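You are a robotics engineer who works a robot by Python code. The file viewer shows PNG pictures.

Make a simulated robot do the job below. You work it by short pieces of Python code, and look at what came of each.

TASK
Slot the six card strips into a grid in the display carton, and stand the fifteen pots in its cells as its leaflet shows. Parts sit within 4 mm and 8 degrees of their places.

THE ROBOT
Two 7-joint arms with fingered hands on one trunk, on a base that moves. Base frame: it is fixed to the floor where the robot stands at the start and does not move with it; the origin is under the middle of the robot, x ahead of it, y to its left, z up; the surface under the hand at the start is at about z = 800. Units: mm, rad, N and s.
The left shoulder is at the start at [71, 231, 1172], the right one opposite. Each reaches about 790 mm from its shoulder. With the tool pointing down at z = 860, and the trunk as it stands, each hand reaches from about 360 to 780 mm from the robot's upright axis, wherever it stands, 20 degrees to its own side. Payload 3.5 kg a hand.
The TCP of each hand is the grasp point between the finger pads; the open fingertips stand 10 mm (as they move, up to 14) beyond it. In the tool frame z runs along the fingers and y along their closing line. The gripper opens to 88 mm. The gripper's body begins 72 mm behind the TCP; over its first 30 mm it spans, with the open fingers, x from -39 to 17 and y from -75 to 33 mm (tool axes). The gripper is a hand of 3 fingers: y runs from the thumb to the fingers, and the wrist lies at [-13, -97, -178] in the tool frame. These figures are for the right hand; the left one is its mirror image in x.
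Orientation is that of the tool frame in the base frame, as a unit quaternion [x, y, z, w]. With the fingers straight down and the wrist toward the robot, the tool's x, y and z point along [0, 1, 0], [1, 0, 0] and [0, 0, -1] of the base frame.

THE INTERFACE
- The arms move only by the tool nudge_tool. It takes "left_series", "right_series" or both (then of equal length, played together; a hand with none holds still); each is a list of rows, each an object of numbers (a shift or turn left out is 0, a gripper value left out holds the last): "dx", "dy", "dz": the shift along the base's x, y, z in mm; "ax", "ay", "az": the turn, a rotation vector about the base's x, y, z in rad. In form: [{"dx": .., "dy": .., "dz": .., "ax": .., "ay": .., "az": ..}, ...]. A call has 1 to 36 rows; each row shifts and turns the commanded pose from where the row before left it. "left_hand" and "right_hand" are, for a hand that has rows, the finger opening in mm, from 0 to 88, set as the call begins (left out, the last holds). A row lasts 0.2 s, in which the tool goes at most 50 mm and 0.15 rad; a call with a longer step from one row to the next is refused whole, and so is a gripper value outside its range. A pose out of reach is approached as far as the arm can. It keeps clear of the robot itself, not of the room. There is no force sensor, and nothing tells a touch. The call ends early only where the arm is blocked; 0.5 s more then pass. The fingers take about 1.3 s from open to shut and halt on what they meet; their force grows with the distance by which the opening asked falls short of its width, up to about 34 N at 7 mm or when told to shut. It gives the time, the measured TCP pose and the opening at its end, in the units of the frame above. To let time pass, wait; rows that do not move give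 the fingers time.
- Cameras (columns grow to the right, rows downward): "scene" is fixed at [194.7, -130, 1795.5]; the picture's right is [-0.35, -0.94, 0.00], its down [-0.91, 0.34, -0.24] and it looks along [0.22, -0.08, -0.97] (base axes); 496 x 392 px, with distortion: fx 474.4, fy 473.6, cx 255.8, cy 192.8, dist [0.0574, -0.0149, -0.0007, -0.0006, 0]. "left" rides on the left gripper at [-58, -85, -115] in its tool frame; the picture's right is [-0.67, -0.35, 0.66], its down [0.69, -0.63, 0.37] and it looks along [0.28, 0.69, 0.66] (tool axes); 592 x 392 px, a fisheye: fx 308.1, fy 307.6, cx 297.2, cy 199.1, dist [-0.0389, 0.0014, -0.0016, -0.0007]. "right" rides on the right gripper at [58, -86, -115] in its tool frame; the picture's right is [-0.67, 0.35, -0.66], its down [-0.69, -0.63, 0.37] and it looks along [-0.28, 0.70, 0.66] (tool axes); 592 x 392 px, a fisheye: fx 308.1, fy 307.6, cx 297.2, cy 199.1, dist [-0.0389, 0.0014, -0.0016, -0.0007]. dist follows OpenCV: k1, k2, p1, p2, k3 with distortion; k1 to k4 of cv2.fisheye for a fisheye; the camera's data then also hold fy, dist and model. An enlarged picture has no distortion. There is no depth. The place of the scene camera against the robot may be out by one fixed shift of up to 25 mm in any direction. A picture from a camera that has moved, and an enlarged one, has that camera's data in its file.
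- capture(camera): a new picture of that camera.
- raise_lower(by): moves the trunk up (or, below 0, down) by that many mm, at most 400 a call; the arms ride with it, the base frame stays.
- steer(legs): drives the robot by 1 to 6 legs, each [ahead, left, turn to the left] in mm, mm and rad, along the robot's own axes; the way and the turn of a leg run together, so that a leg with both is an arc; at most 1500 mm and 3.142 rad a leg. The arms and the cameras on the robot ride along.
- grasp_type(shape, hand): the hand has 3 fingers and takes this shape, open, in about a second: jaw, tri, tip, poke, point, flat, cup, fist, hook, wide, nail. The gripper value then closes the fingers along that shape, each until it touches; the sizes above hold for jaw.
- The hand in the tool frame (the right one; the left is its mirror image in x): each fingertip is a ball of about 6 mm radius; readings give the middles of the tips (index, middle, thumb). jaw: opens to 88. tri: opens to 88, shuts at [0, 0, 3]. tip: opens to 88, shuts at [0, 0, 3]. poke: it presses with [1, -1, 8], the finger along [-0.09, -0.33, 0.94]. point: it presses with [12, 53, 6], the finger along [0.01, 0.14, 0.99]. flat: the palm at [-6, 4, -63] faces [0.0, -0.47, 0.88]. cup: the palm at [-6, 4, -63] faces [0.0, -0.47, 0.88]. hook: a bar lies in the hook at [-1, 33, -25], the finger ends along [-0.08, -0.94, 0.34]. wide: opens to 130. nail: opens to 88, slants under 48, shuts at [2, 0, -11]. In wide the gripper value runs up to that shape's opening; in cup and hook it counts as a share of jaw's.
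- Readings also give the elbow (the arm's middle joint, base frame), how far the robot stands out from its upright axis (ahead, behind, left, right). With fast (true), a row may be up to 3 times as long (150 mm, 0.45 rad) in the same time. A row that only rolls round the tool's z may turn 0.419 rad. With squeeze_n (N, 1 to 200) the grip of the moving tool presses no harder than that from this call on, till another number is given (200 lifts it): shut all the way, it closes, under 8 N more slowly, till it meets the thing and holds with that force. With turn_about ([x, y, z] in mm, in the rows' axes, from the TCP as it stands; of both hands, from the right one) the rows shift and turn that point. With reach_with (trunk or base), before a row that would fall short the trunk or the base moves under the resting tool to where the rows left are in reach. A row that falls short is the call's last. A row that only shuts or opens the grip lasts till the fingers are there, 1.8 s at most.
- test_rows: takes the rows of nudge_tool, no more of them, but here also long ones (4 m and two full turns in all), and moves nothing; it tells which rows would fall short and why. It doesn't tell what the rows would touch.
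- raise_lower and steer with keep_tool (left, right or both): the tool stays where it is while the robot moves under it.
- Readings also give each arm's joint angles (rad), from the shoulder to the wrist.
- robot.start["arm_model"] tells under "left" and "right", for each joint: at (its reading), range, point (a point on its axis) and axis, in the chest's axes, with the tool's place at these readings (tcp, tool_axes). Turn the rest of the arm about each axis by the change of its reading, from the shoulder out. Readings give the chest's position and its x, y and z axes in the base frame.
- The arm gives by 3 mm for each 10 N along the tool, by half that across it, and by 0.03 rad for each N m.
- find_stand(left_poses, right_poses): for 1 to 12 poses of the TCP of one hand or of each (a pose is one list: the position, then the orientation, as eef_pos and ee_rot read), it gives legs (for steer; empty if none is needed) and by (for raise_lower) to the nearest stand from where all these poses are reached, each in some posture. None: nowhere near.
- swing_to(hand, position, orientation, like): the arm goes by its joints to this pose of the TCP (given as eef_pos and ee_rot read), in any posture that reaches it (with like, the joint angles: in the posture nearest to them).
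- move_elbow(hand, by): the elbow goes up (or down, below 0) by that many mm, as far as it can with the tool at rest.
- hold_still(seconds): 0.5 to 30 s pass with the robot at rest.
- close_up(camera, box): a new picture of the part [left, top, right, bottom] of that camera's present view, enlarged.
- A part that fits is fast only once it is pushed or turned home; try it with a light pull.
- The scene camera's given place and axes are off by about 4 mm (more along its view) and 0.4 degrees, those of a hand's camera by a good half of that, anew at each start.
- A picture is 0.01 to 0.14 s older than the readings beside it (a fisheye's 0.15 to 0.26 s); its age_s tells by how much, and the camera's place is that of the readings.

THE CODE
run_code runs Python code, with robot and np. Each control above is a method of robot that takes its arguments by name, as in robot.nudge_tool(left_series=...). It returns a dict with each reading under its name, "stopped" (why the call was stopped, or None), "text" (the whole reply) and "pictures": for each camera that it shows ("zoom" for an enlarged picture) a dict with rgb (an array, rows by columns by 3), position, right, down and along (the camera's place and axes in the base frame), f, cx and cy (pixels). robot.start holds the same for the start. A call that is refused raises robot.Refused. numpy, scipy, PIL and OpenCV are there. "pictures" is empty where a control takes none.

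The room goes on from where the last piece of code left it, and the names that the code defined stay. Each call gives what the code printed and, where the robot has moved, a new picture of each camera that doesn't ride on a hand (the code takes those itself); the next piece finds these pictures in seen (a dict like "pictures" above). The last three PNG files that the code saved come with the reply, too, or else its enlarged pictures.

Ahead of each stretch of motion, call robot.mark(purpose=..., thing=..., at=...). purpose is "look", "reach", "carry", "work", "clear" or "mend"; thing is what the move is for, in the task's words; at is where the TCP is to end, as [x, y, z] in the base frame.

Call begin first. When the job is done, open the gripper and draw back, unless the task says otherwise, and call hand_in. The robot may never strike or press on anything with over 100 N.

Request:
begin()

```text
The code runs in /workdir/runs/start0.
clock: 0.0
left_eef_pos: [466.8, -32.7, 1139.3]
left_ee_rot: [0.707, 0.707, 0.001, -0.001]
left_finger_gap: 87.7
left_shape: jaw
left_fingertips: [[-5.4, 49.1, 2.5], [8.6, 50.7, 2.5], [0.2, -50.4, 1.8]]
left_joint angles: [2.272, 0.705, -1.52, 1.784, 2.019, -1.669, 2.091]
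left_elbow: [316.5, 263.8, 1348.3]
right_eef_pos: [377.0, -415.1, 1103.9]
right_ee_rot: [0.707, 0.707, 0.0, -0.002]
right_finger_gap: 87.3
right_shape: jaw
right_fingertips: [[4.6, 48.8, 2.3], [-8.7, 50.5, 3.0], [0.1, -50.3, 0.7]]
right_joint angles: [0.759, 2.492, -0.709, 2.217, 2.32, -0.698, 0.419]
right_elbow: [-1.0, -447.6, 1359.5]
trunk travel left (down, up): [-225.0, 230.0]
robot x, y, heading: [0.2, 2.2, 0.004]
stands out: [531.0, 230.0, 316.0, 516.0]
chest position: [15.1, -2.0, 1147.3]
chest axes: [[0.9899, 0.0002, -0.142], [0.0, 1.0, 0.0014], [0.142, -0.0014, 0.9899]]
at 0 s; pictures: scene
```

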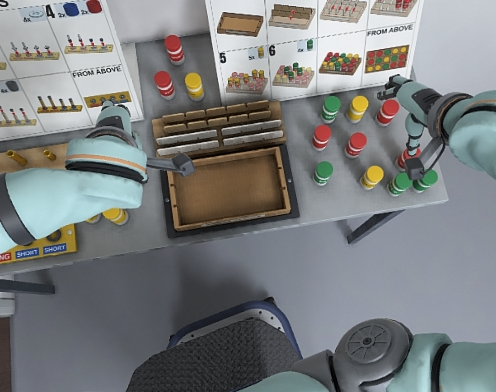

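```python
from PIL import Image
import cv2, json
print(robot.start.keys())
print(robot.start['arm_model'])
s=robot.start['pictures']['scene']
print({k:v for k,v in s.items() if k!='rgb'})
def save(p,name,scale=1):
    im=Image.fromarray(p['rgb'] if isinstance(p,dict) else p)
    if scale!=1: im=im.resize((int(im.width*scale),int(im.height*scale)),Image.LANCZOS)
    im.save(name)
save(s,'scene0.png',2.5)
r=robot.close_up(camera='scene',box=[200,0,430,110])
z=r['pictures']['zoom'];print(z['rgb'].shape,{k:v for k,v in z.items() if k!='rgb'})
save(z,'z1.png',2)
r=robot.close_up(camera='scene',box=[135,85,315,245])
z2=r['pictures']['zoom'];print(z2['rgb'].shape)
save(z2,'z2.png',2)
```

```text
dict_keys(['stopped', 'text', 'clock', 'left_eef_pos', 'left_ee_rot', 'left_finger_gap', 'left_shape', 'left_fingertips', 'left_joint angles', 'left_elbow', 'right_eef_pos', 'right_ee_rot', 'right_finger_gap', 'right_shape', 'right_fingertips', 'right_joint angles', 'right_elbow', 'trunk travel left (down, up)', 'robot x, y, heading', 'stands out', 'chest position', 'chest axes', 'pictures', 'arm_model'])
{'left': {'at': [2.27224, 0.70529, -1.52036, 1.78408, 2.01952, -1.66836, 2.09143], 'range': [[-1.15192, 2.96706], [-0.40143, 2.56563], [-2.56563, 2.56563], [0.03491, 2.51327], [-2.86234, 2.86234], [-2.86234, 2.86234], [-3.00197, 3.00197]], 'point': [[37.3, 174.6, 0.7], [52.4, 232.3, 31.9], [115.7, 250.6, 93.8], [271.1, 265.4, 238.3], [302.9, 175.2, 245.4], [325.0, -16.1, 219.2], [364.1, -16.2, 180.5]], 'axis': [[0.0005, -0.9557, -0.2942], [-0.647, -0.2246, 0.7286], [-0.7005, -0.2023, -0.6844], [0.6614, 0.1763, -0.729], [-0.1138, 0.9843, 0.1348], [-0.8838, 0.4309, -0.1823], [-0.7104, 0.0014, 0.7038]], 'slides': [False, False, False, False, False, False, False], 'tcp': [446.5, -29.1, 57.1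], 'tool_axes': [[0.0004, 1.0, -0.0015], [0.9896, -0.0002, 0.1438], [0.1438, -0.0015, -0.9896]]}, 'right': {'at': [0.75869, 2.4925, -0.7093, 2.21604, 2.31902, -0.69831, 0.41923], 'range': [[-1.15192, 2.96706], [-0.40143, 2.56563], [-2.56563, 2.56563], [0.03491, 2.51327], [-2.86234, 2.86234], [-2.86234, 2.86234], [-3.00197, 3.00197]], 'point': [[37.2, -171.4, 1.2], [50.9, -237.2, 6.5], [14.5, -296.0, 64.7], [-43.9, -442.4, 207.5], [51.7, -450.7, 209.2], [240.7, -424.6, 172.2], [279.8, -424.6, 133.5]], 'axis': [[-0.0009, -0.9549, 0.2968], [-0.7242, -0.2041, -0.6587], [-0.4023, -0.6507, 0.644], [0.0468, 0.6879, 0.7243], [0.9724, 0.1344, -0.1905], [0.6038, -0.7907, -0.1014], [0.7099, -0.0002, -0.7043]], 'slides': [False, False, False, False, False, False, False], 'tcp': [362.0, -412.0, 10.1], 'tool_axes': [[-0.0006, 1.0, -0.0009], [0.9897, 0.0007, 0.1431], [0.1431, -0.0008, -0.9897]]}}
{'position': array([ 194.7, -130. , 1795.5]), 'right': array([-0.3531, -0.9356,  0.    ]), 'down': array([-0.9093,  0.3432, -0.2354]), 'along': array([ 0.2202, -0.0831, -0.9719]), 'f': 474.4, 'cx': 255.8, 'cy': 192.8, 'fy': 473.6, 'dist': array([ 0.0574, -0.0149, -0.0007, -0.0006,  0.    ]), 'model': 'radial', 'age_s': 0.041}
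(388, 496, 3) {'position': array([ 194.7, -130. , 1795.5]), 'right': array([-0.3531, -0.9356,  0.    ]), 'down': array([-0.9093,  0.3432, -0.2354]), 'along': array([ 0.2202, -0.0831, -0.9719]), 'f': 1030.4, 'cx': 120.7, 'cy': 434.6, 'age_s': 0.041}
(388, 496, 3)
at 0 s; pictures: scene0.png, z1.png, z2.png
```

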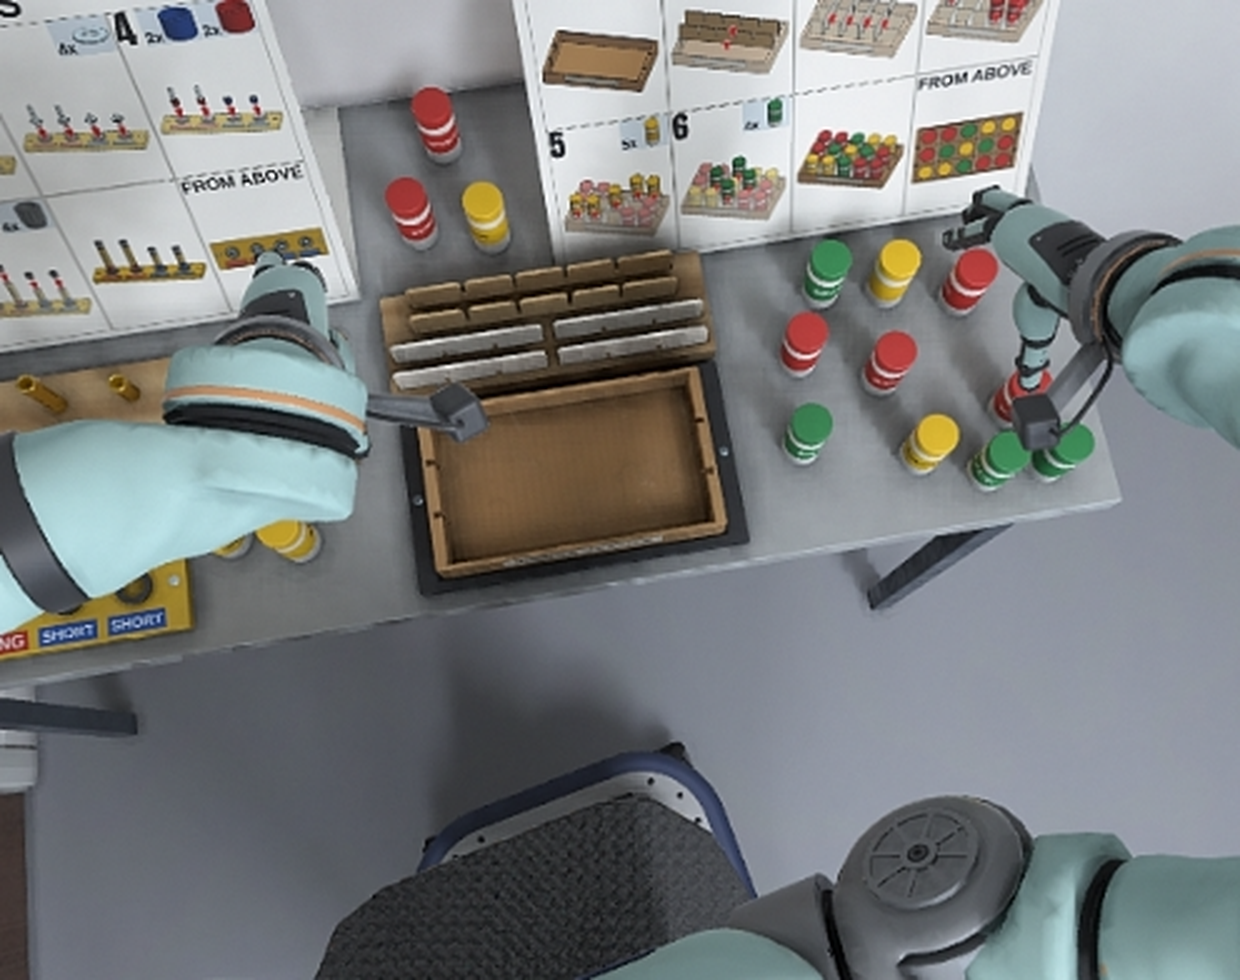

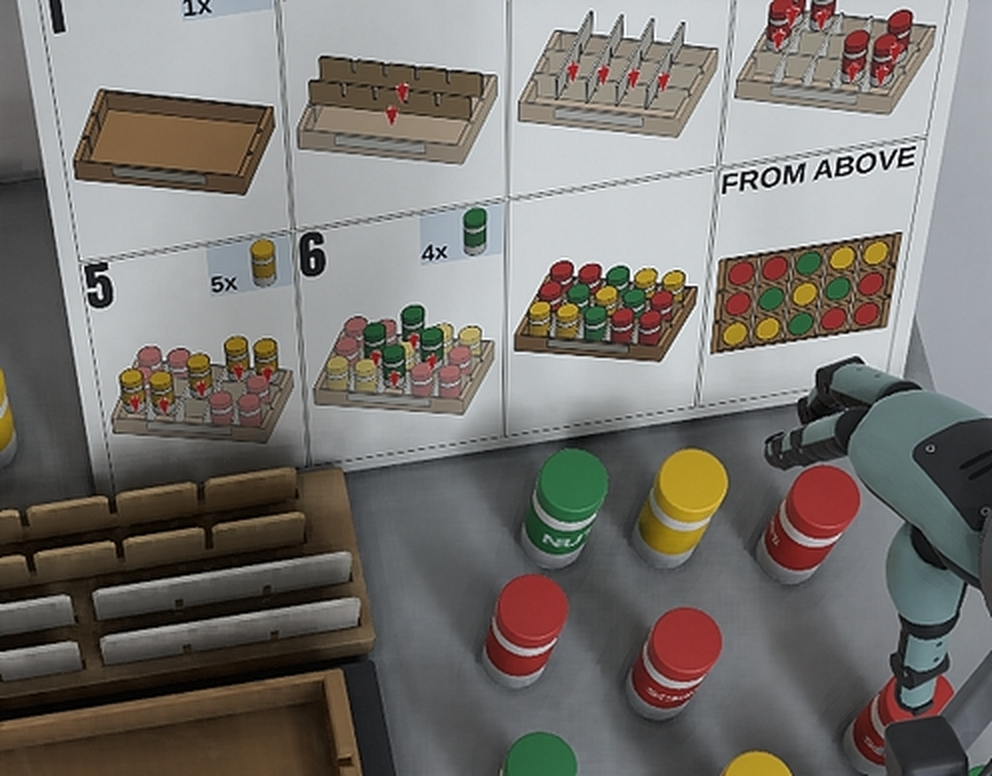

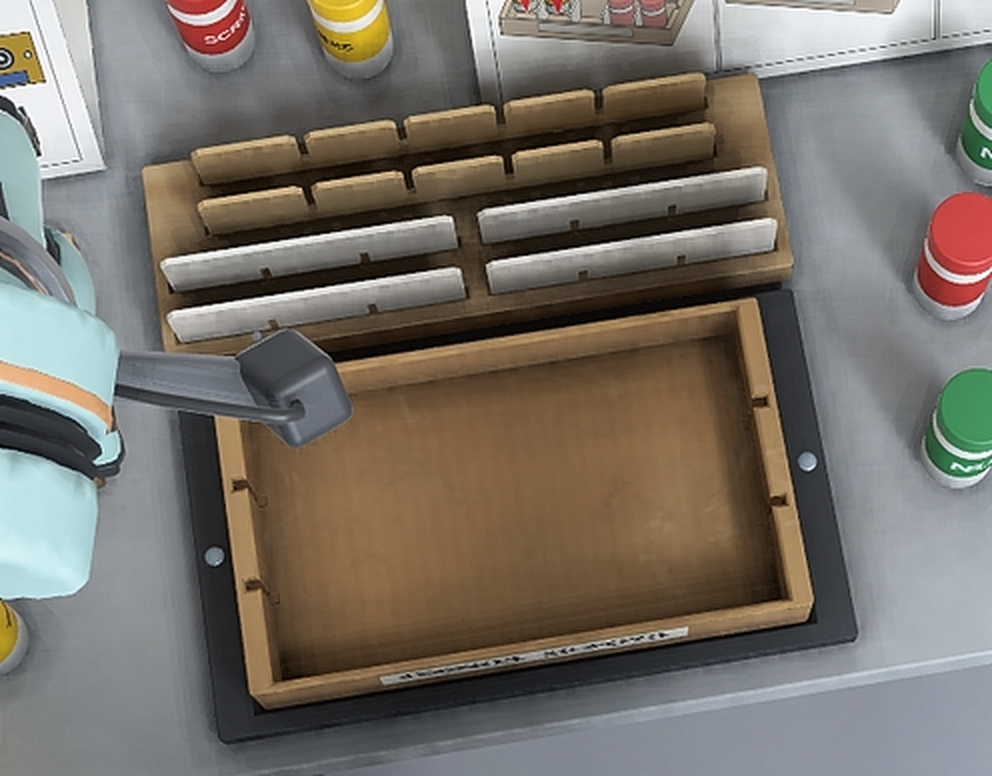

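```python
L0=robot.capture(camera='left')['pictures']['left']
R0=robot.capture(camera='right')['pictures']['right']
print({k:v for k,v in L0.items() if k!='rgb'})
print({k:v for k,v in R0.items() if k!='rgb'})
save(L0,'L0.png',2);save(R0,'R0.png',2)
z=robot.close_up(camera='scene',box=[340,15,425,85])['pictures']['zoom']
save(z,'z1.png',2)
```

```text
{'position': array([ 381.8,  -91.7, 1254.4]), 'right': array([-0.3475, -0.6704, -0.6556]), 'down': array([-0.6302,  0.6847, -0.3661]), 'along': array([ 0.6943,  0.286 , -0.6604]), 'f': 308.1, 'cx': 297.2, 'cy': 199.1, 'fy': 307.6, 'dist': array([-0.0389,  0.0014, -0.0016, -0.0007]), 'model': 'fisheye', 'age_s': 0.179}
{'position': array([ 290.9, -358. , 1218.6]), 'right': array([ 0.3487, -0.6708,  0.6545]), 'down': array([-0.6291, -0.6852, -0.3671]), 'along': array([ 0.6947, -0.2837, -0.661 ]), 'f': 308.1, 'cx': 297.2, 'cy': 199.1, 'fy': 307.6, 'dist': array([-0.0389,  0.0014, -0.0016, -0.0007]), 'model': 'fisheye', 'age_s': 0.194}
at 0 s; pictures: L0.png, R0.png, z1.png
```

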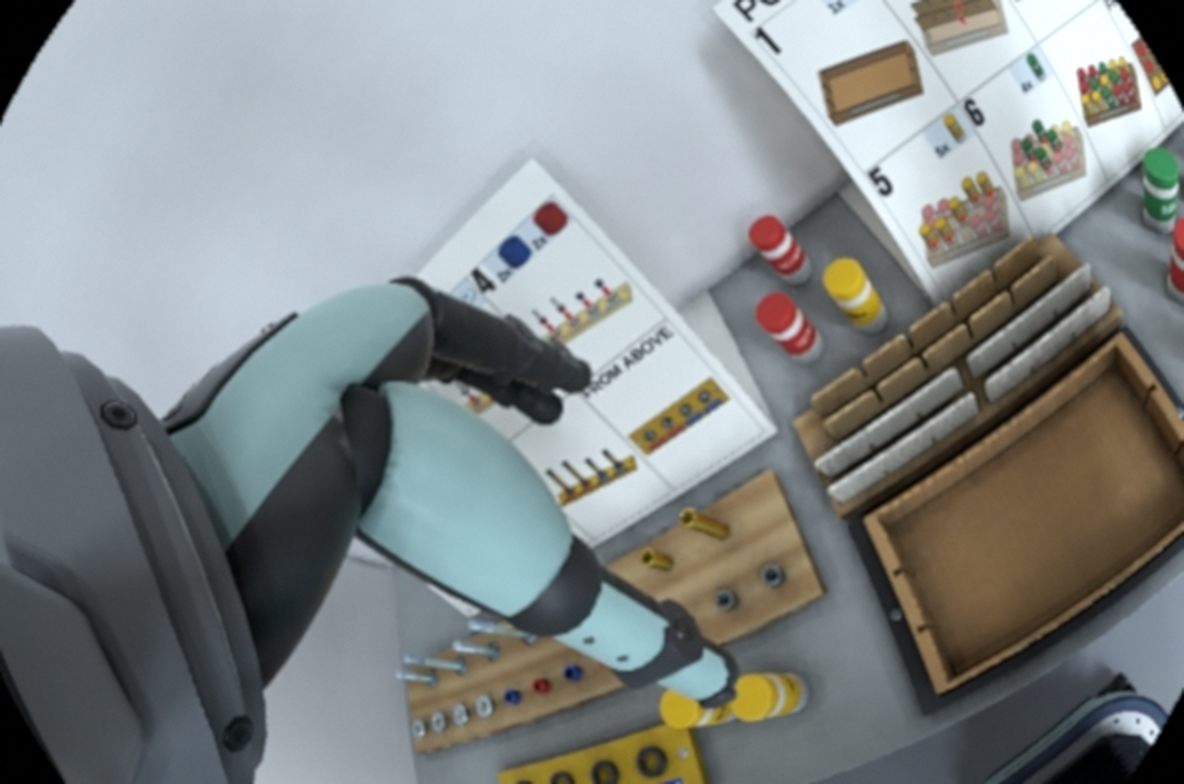

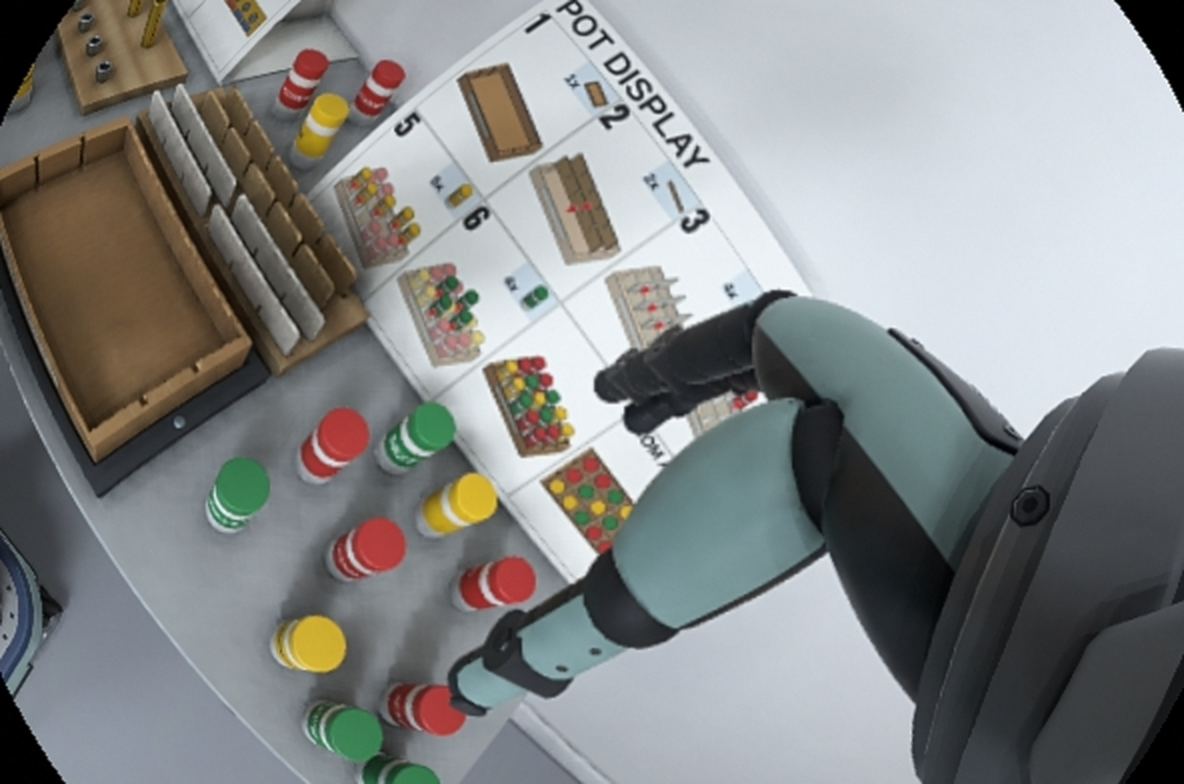

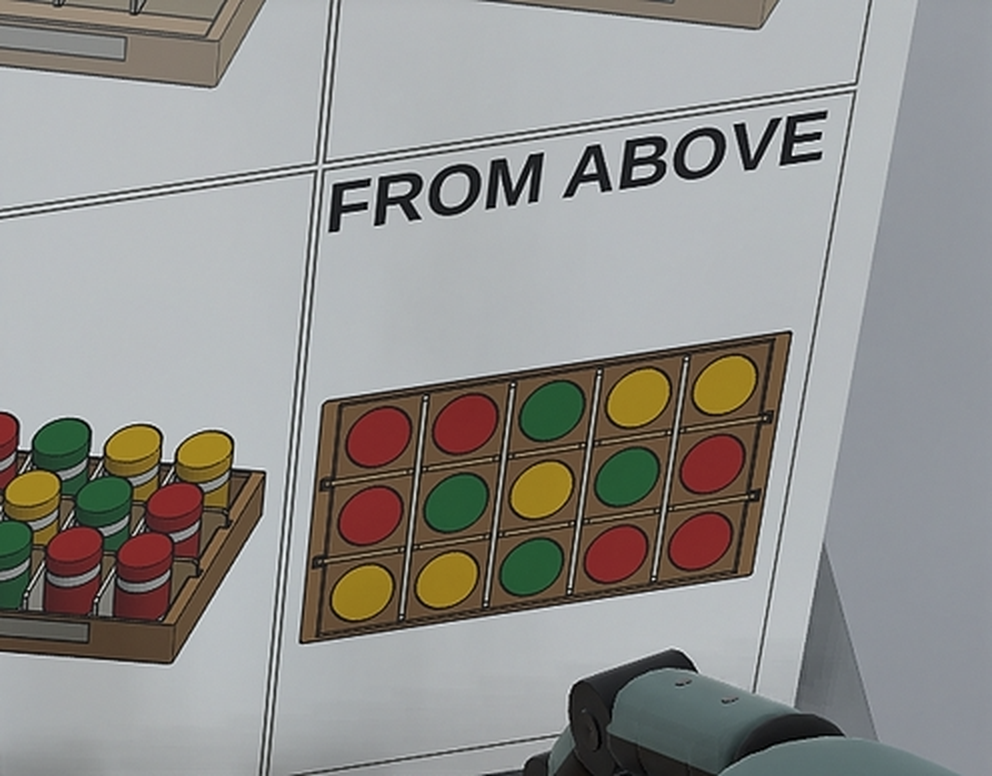

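```python
from scipy.spatial.transform import Rotation as Rot
from scipy.optimize import least_squares
def axes(c):
    M=np.array([c['right'],c['down'],c['along']],float)
    U,S,Vt=np.linalg.svd(M); return U@Vt
def proj(c,P):
    P=np.atleast_2d(np.array(P,float)); Q=(P-c['position'])@axes(c).T
    m=c.get('model'); fy=c.get('fy',c['f'])
    if m=='fisheye':
        r=np.hypot(Q[:,0],Q[:,1]); th=np.arctan2(r,Q[:,2]); k=c['dist']
        td=th*(1+k[0]*th**2+k[1]*th**4+k[2]*th**6+k[3]*th**8)
        x=Q[:,0]/np.maximum(r,1e-9)*td; y=Q[:,1]/np.maximum(r,1e-9)*td
    else:
        x=Q[:,0]/Q[:,2]; y=Q[:,1]/Q[:,2]
        if m=='radial':
            k1,k2,p1,p2,k3=c['dist']; r2=x*x+y*y; g=1+k1*r2+k2*r2**2+k3*r2**3
            x,y=x*g+2*p1*x*y+p2*(r2+2*x*x), y*g+p1*(r2+2*y*y)+2*p2*x*y
    return np.c_[x*c['f']+c['cx'],y*fy+c['cy']]
def ray(c,uv):
    uv=np.atleast_2d(np.array(uv,float)); m=c.get('model'); fy=c.get('fy',c['f'])
    K=np.array([[c['f'],0,c['cx']],[0,fy,c['cy']],[0,0,1]])
    if m=='fisheye':
        x=(uv[:,0]-c['cx'])/c['f']; y=(uv[:,1]-c['cy'])/fy; td=np.hypot(x,y); th=td.copy(); k=c['dist']
        for _ in range(20): th=td/(1+k[0]*th**2+k[1]*th**4+k[2]*th**6+k[3]*th**8)
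        s=np.sin(th)/np.maximum(td,1e-9); d=np.c_[x*s,y*s,np.cos(th)]
    else:
        n=cv2.undistortPoints(uv.reshape(-1,1,2),K,np.array(c['dist']) if m=='radial' else None).reshape(-1,2)
        d=np.c_[n,np.ones(len(n))]
    d=d@axes(c); return d/np.linalg.norm(d,axis=1,keepdims=True)
def onz(c,uv,z):
    d=ray(c,uv); t=(z-c['position'][2])/d[:,2]; return c['position']+d*t[:,None]
def tri(obs):
    A=np.zeros((3,3));b=np.zeros(3);rs=[]
    for c,uv in obs:
        d=ray(c,uv)[0]; M=np.eye(3)-np.outer(d,d); A+=M; b+=M@c['position']; rs.append((M,c['position']))
    P=np.linalg.solve(A,b); return P,[round(float(np.linalg.norm(M@(P-p))),2) for M,p in rs]
def zoom(cam,box): return robot.close_up(camera=cam,box=[int(round(v)) for v in box])['pictures']['zoom']
np.set_printoptions(precision=2,suppress=True,linewidth=150)
S0=s
zs=[zoom('scene',b) for b in ([145,92,228,157],[212,88,295,153],[155,160,238,225+0])]
for i,z in enumerate(zs):
    print({k:v for k,v in z.items() if k!='rgb'},z['rgb'].shape); save(z,f'z{i}.png',2)
```

```text
{'position': array([ 194.7, -130. , 1795.5]), 'right': array([-0.35, -0.94,  0.  ]), 'down': array([-0.91,  0.34, -0.24]), 'along': array([ 0.22, -0.08, -0.97]), 'f': 2832.7, 'cx': 660.3, 'cy': 600.8, 'age_s': 0.041} (388, 496, 3)
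{'position': array([ 194.7, -130. , 1795.5]), 'right': array([-0.35, -0.94,  0.  ]), 'down': array([-0.91,  0.34, -0.24]), 'along': array([ 0.22, -0.08, -0.97]), 'f': 2836.3, 'cx': 261.4, 'cy': 625.6, 'age_s': 0.041} (388, 496, 3)
{'position': array([ 194.7, -130. , 1795.5]), 'right': array([-0.35, -0.94,  0.  ]), 'down': array([-0.91,  0.34, -0.24]), 'along': array([ 0.22, -0.08, -0.97]), 'f': 2829.1, 'cx': 600.6, 'cy': 195.6, 'age_s': 0.041} (388, 496, 3)
at 0 s; pictures: z0.png, z1.png, z2.png
```

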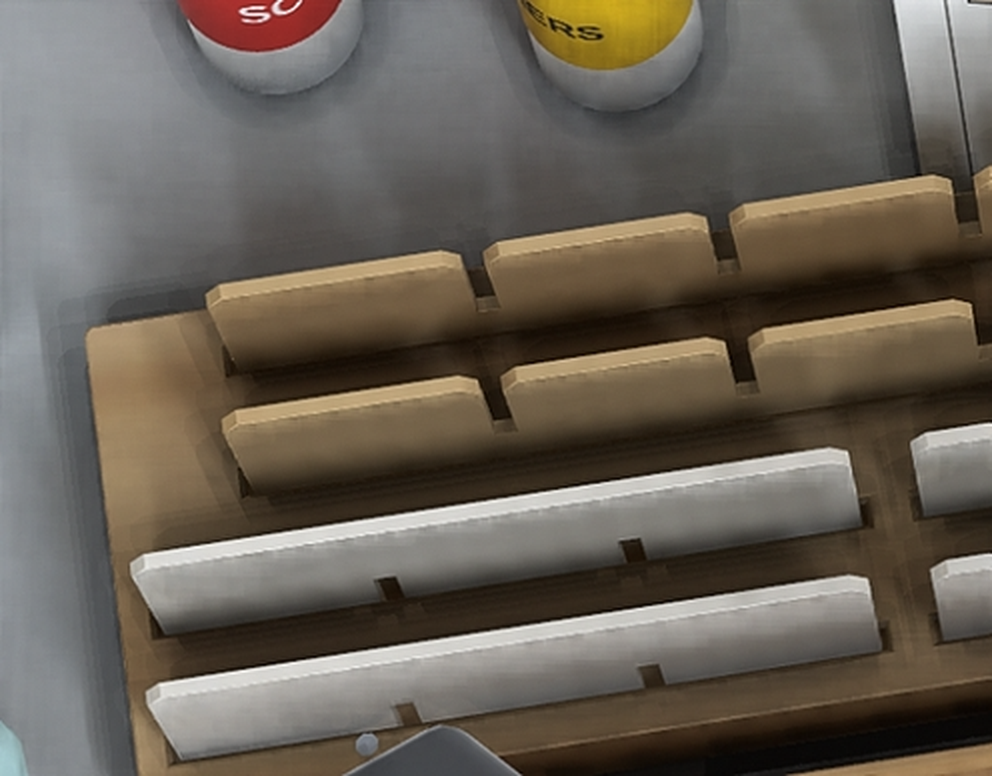

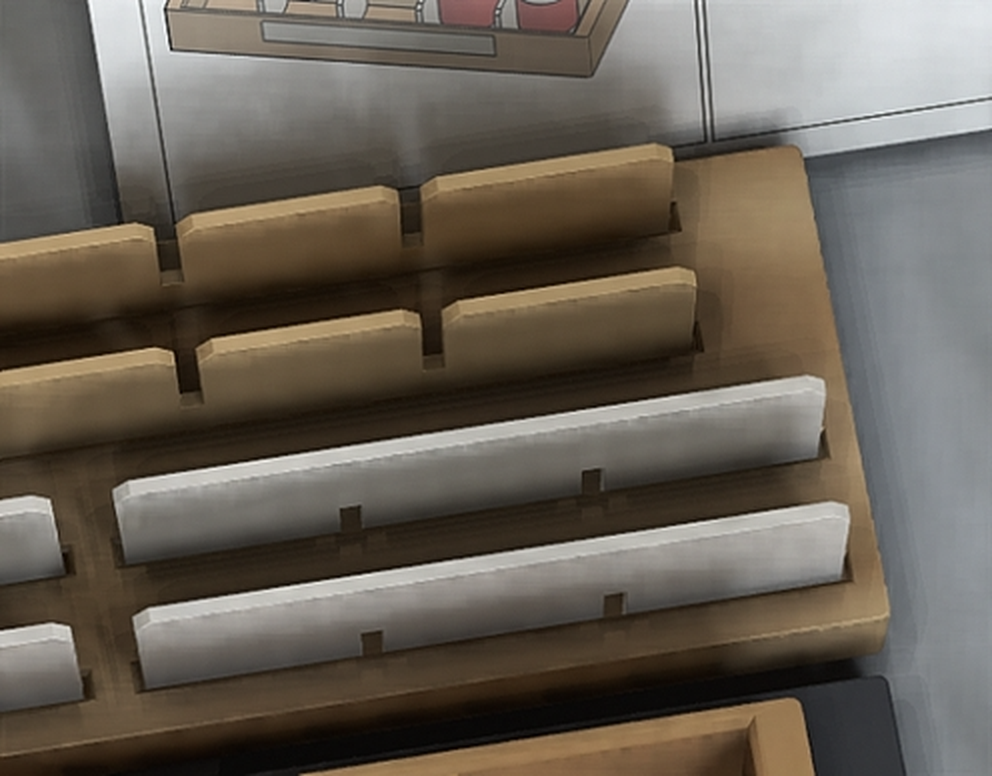

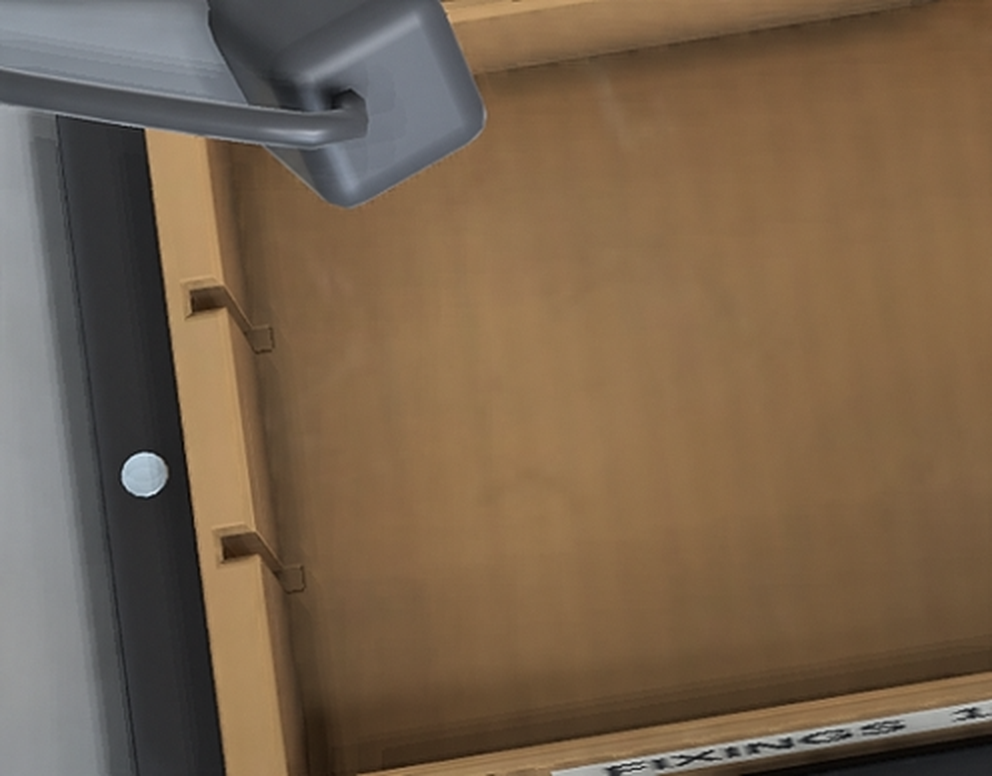

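```python
zs.append(zoom('scene',[225,140,308,205]))
zs.append(zoom('scene',[225,170,308,235]))
zs.append(zoom('scene',[155,185,238,250]))
for i in (3,4,5): save(zs[i],f'z{i}.png',2)
```

```text
at 0 s; pictures: z3.png, z4.png, z5.png
```

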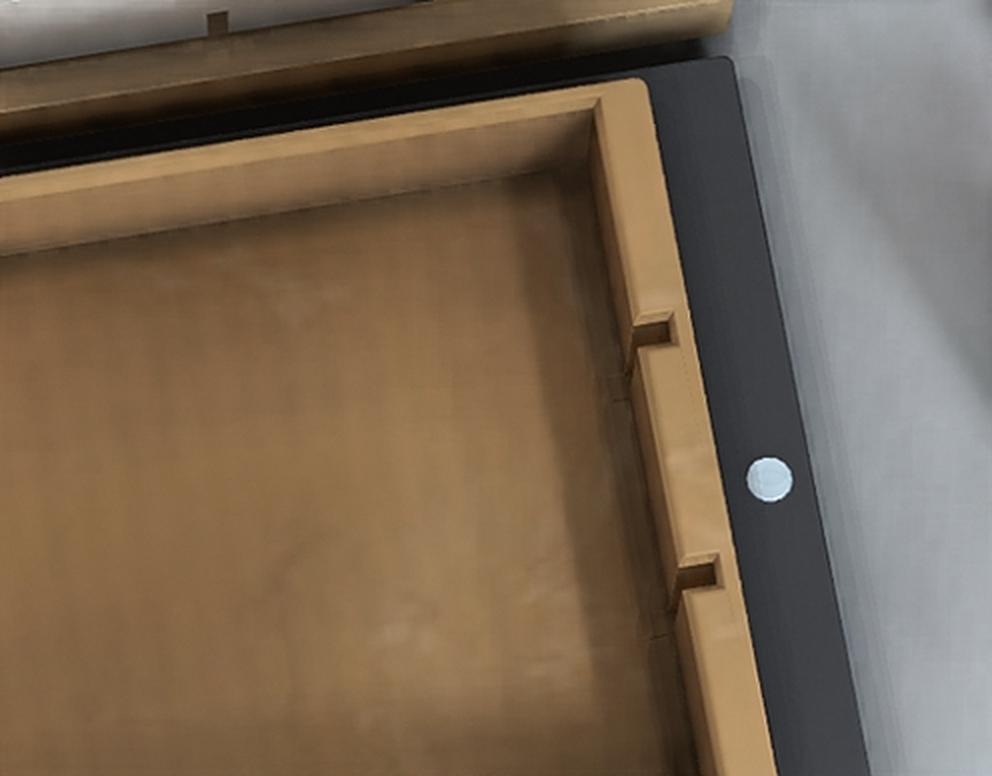

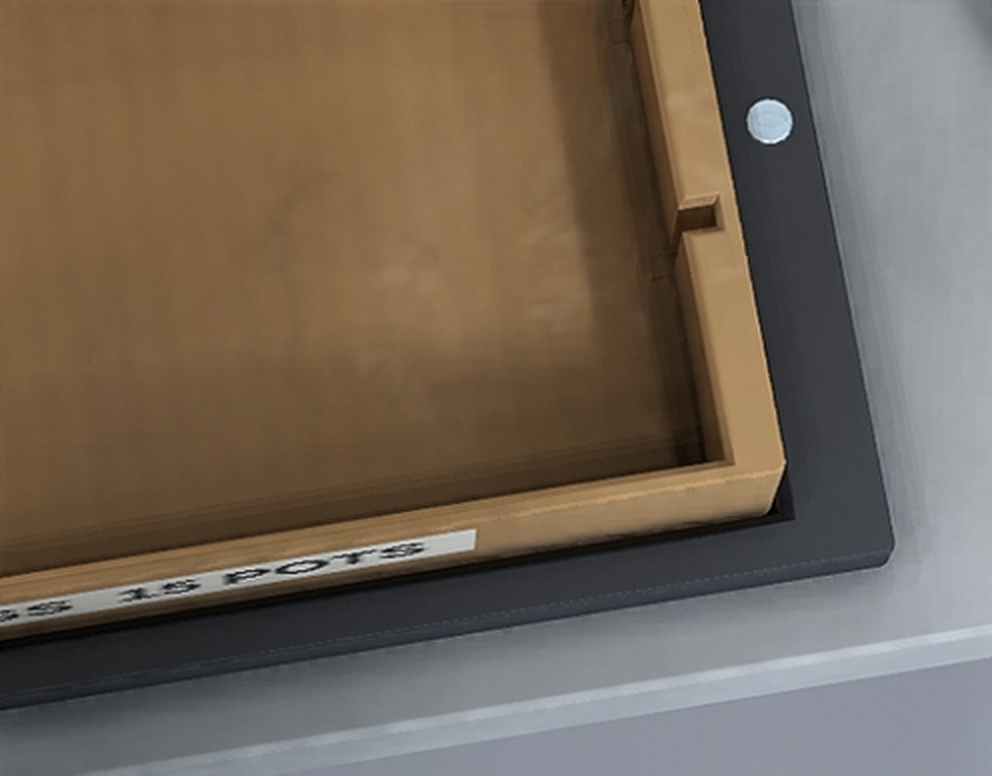

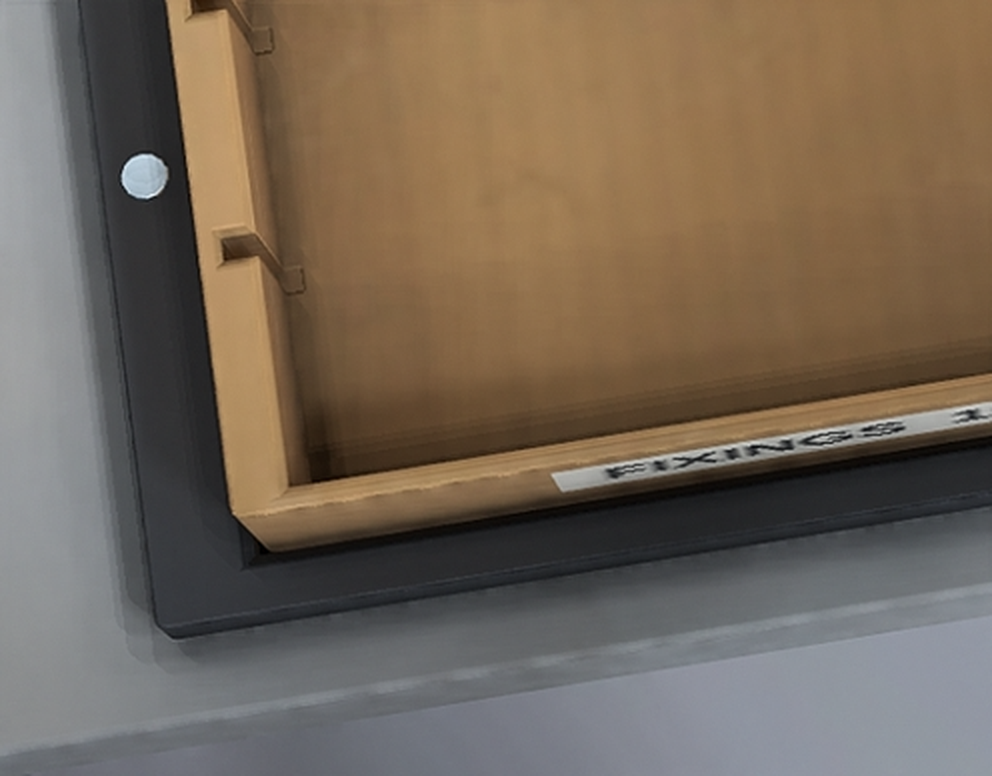

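```python
zr=[zoom('right',[0,30,190,250]),zoom('right',[20,140,150,250])]
zl=[zoom('left',[385,100,592,370])]
for i,z in enumerate(zr): print({k:v for k,v in z.items() if k!='rgb'},z['rgb'].shape); save(z,f'zr{i}.png',2)
for i,z in enumerate(zl): print({k:v for k,v in z.items() if k!='rgb'},z['rgb'].shape); save(z,f'zl{i}.png',2)
```

```text
{'position': array([ 290.9, -358. , 1218.6]), 'right': array([ 0.35, -0.67,  0.65]), 'down': array([-0.63, -0.69, -0.37]), 'along': array([ 0.69, -0.28, -0.66]), 'f': 244.6, 'cx': 524.3, 'cy': 524.3, 'age_s': 0.194} (592, 592, 3)
{'position': array([ 290.9, -358. , 1218.6]), 'right': array([ 0.35, -0.67,  0.65]), 'down': array([-0.63, -0.69, -0.37]), 'along': array([ 0.69, -0.28, -0.66]), 'f': 690.9, 'cx': 953.2, 'cy': 310.6, 'age_s': 0.194} (592, 592, 3)
{'position': array([ 381.8,  -91.7, 1254.4]), 'right': array([-0.35, -0.67, -0.66]), 'down': array([-0.63,  0.68, -0.37]), 'along': array([ 0.69,  0.29, -0.66]), 'f': 218.4, 'cx': 123.4, 'cy': 123.4, 'age_s': 0.179} (592, 592, 3)
at 0 s; pictures: zr0.png, zr1.png, zl0.png
```

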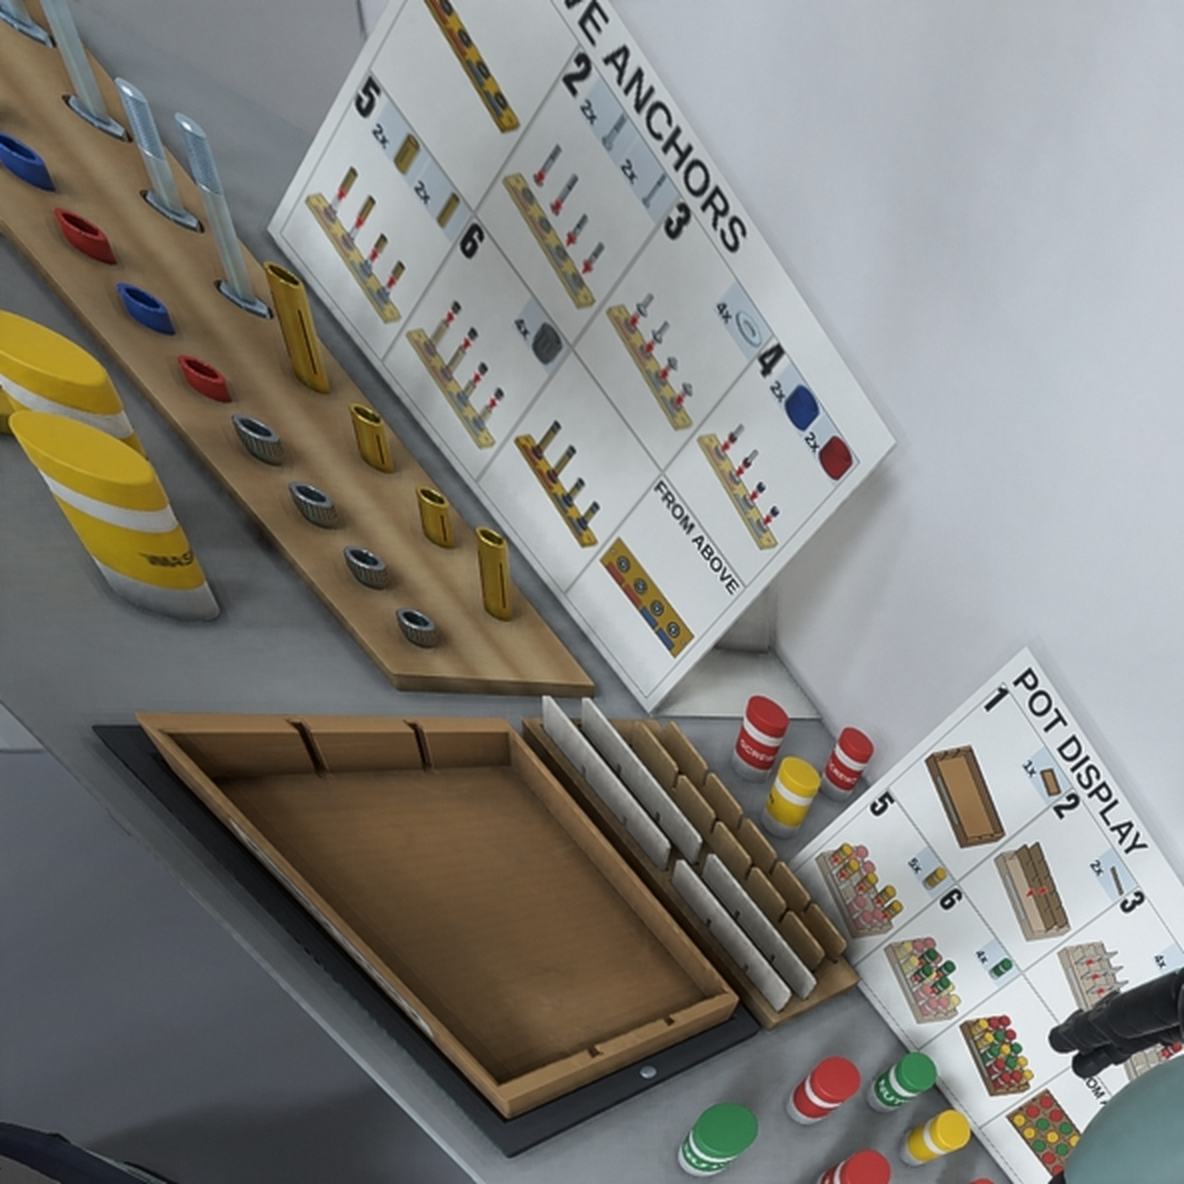

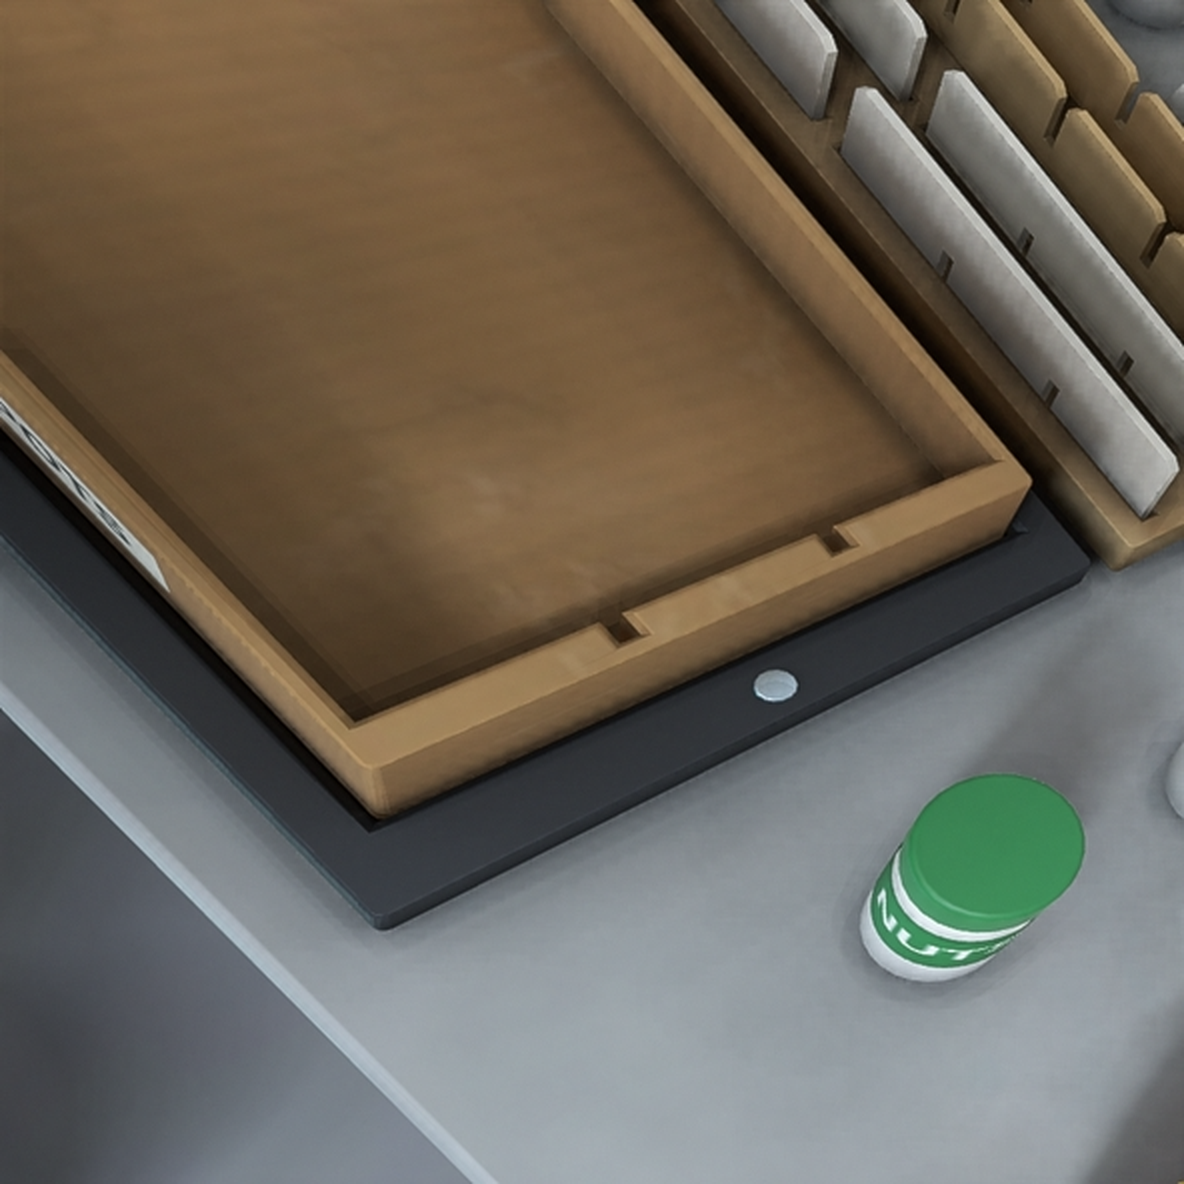

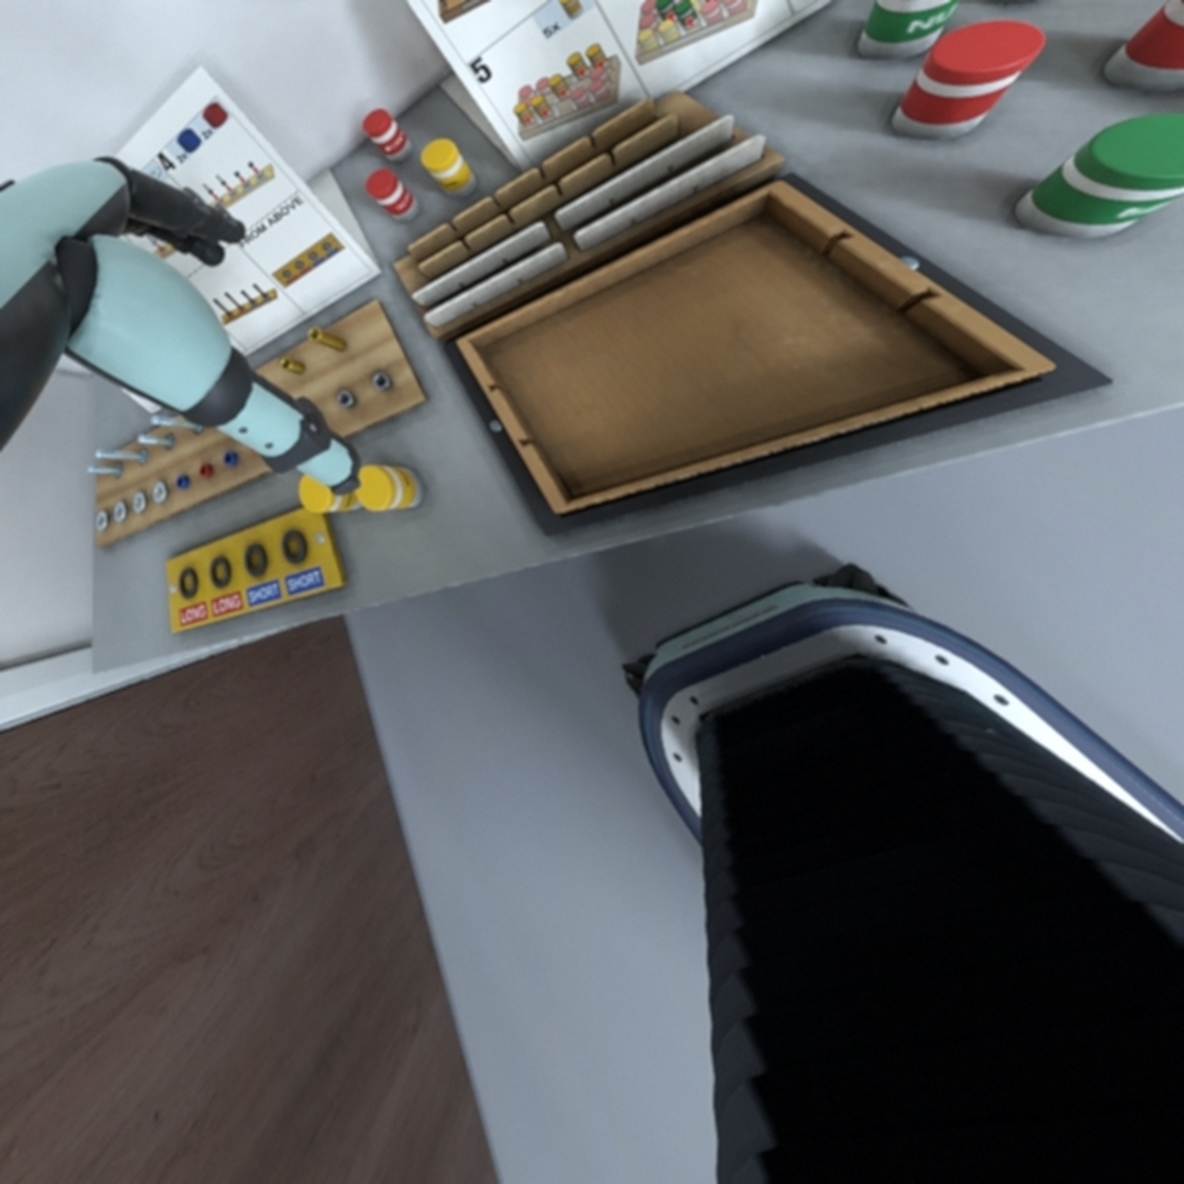

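```python
def U(p,s=2): return (np.array(p,float)+0.5)/s-0.5
F={'FR':[(zs[4],(734,463)),(zr[1],(354,724)),(zl[0],(1020,367))],
   'BR':[(zs[3],(599,99)),(zr[1],(1000,461)),(zl[0],(770,194))],
   'sR':[(zs[3],(769,479)),(zr[1],(776,685)),(zl[0],(909,263))],
   'FL':[(zs[5],(288,488)),(zr[0],(166,731)),(zl[0],(566,501))],
   'sL':[(zs[5],(144,176)),(zl[0],(495,426))]}
for k,o in F.items():
    oo=[(c,U(p)) for c,p in o]
    print(k,'all',tri(oo),'hands',tri(oo[1:]) if len(oo)>2 else None)
```

```text
FR all (array([ 359.22, -250.45,  840.08]), [8.39, 3.83, 5.34]) hands (array([ 360.56, -246.  ,  837.34]), [1.09, 1.09])
BR all (array([ 487.66, -275.94,  837.32]), [8.72, 3.93, 5.16]) hands (array([ 488.32, -271.46,  834.77]), [0.02, 0.02])
sR all (array([ 418.9 , -283.46,  812.14]), [7.87, 3.82, 4.61]) hands (array([ 419.83, -279.42,  809.8 ]), [0.76, 0.76])
FL all (array([402.43, -36.89, 843.2 ]), [4.8, 0.57, 4.8]) hands (array([404.34, -31.41, 836.85]), [0.58, 0.58])
sL all (array([457.67, -34.22, 866.05]), [4.43, 4.43]) hands None
at 0 s; pictures: none, as the robot has not moved
```

```python
def zoom_at(cam,base,P,h=40):
    u,v=proj(base,P)[0]; W,H=(496,392) if cam=='scene' else (592,392)
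    b=[max(0,u-h),max(0,v-h),min(W,u+h),min(H,v+h)]
    return zoom(cam,b)
zr.append(zoom_at('right',R0,[540,-250,840],42))
zr.append(zoom_at('right',R0,[575,-90,840],38))
zr.append(zoom_at('right',R0,[470,-45,830],36))
for i in (2,3,4): print(zr[i]['f']); save(zr[i],f'zr{i}.png',2)
```

```text
1368.9
903.2
334.4
at 0 s; pictures: zr2.png, zr3.png, zr4.png
```

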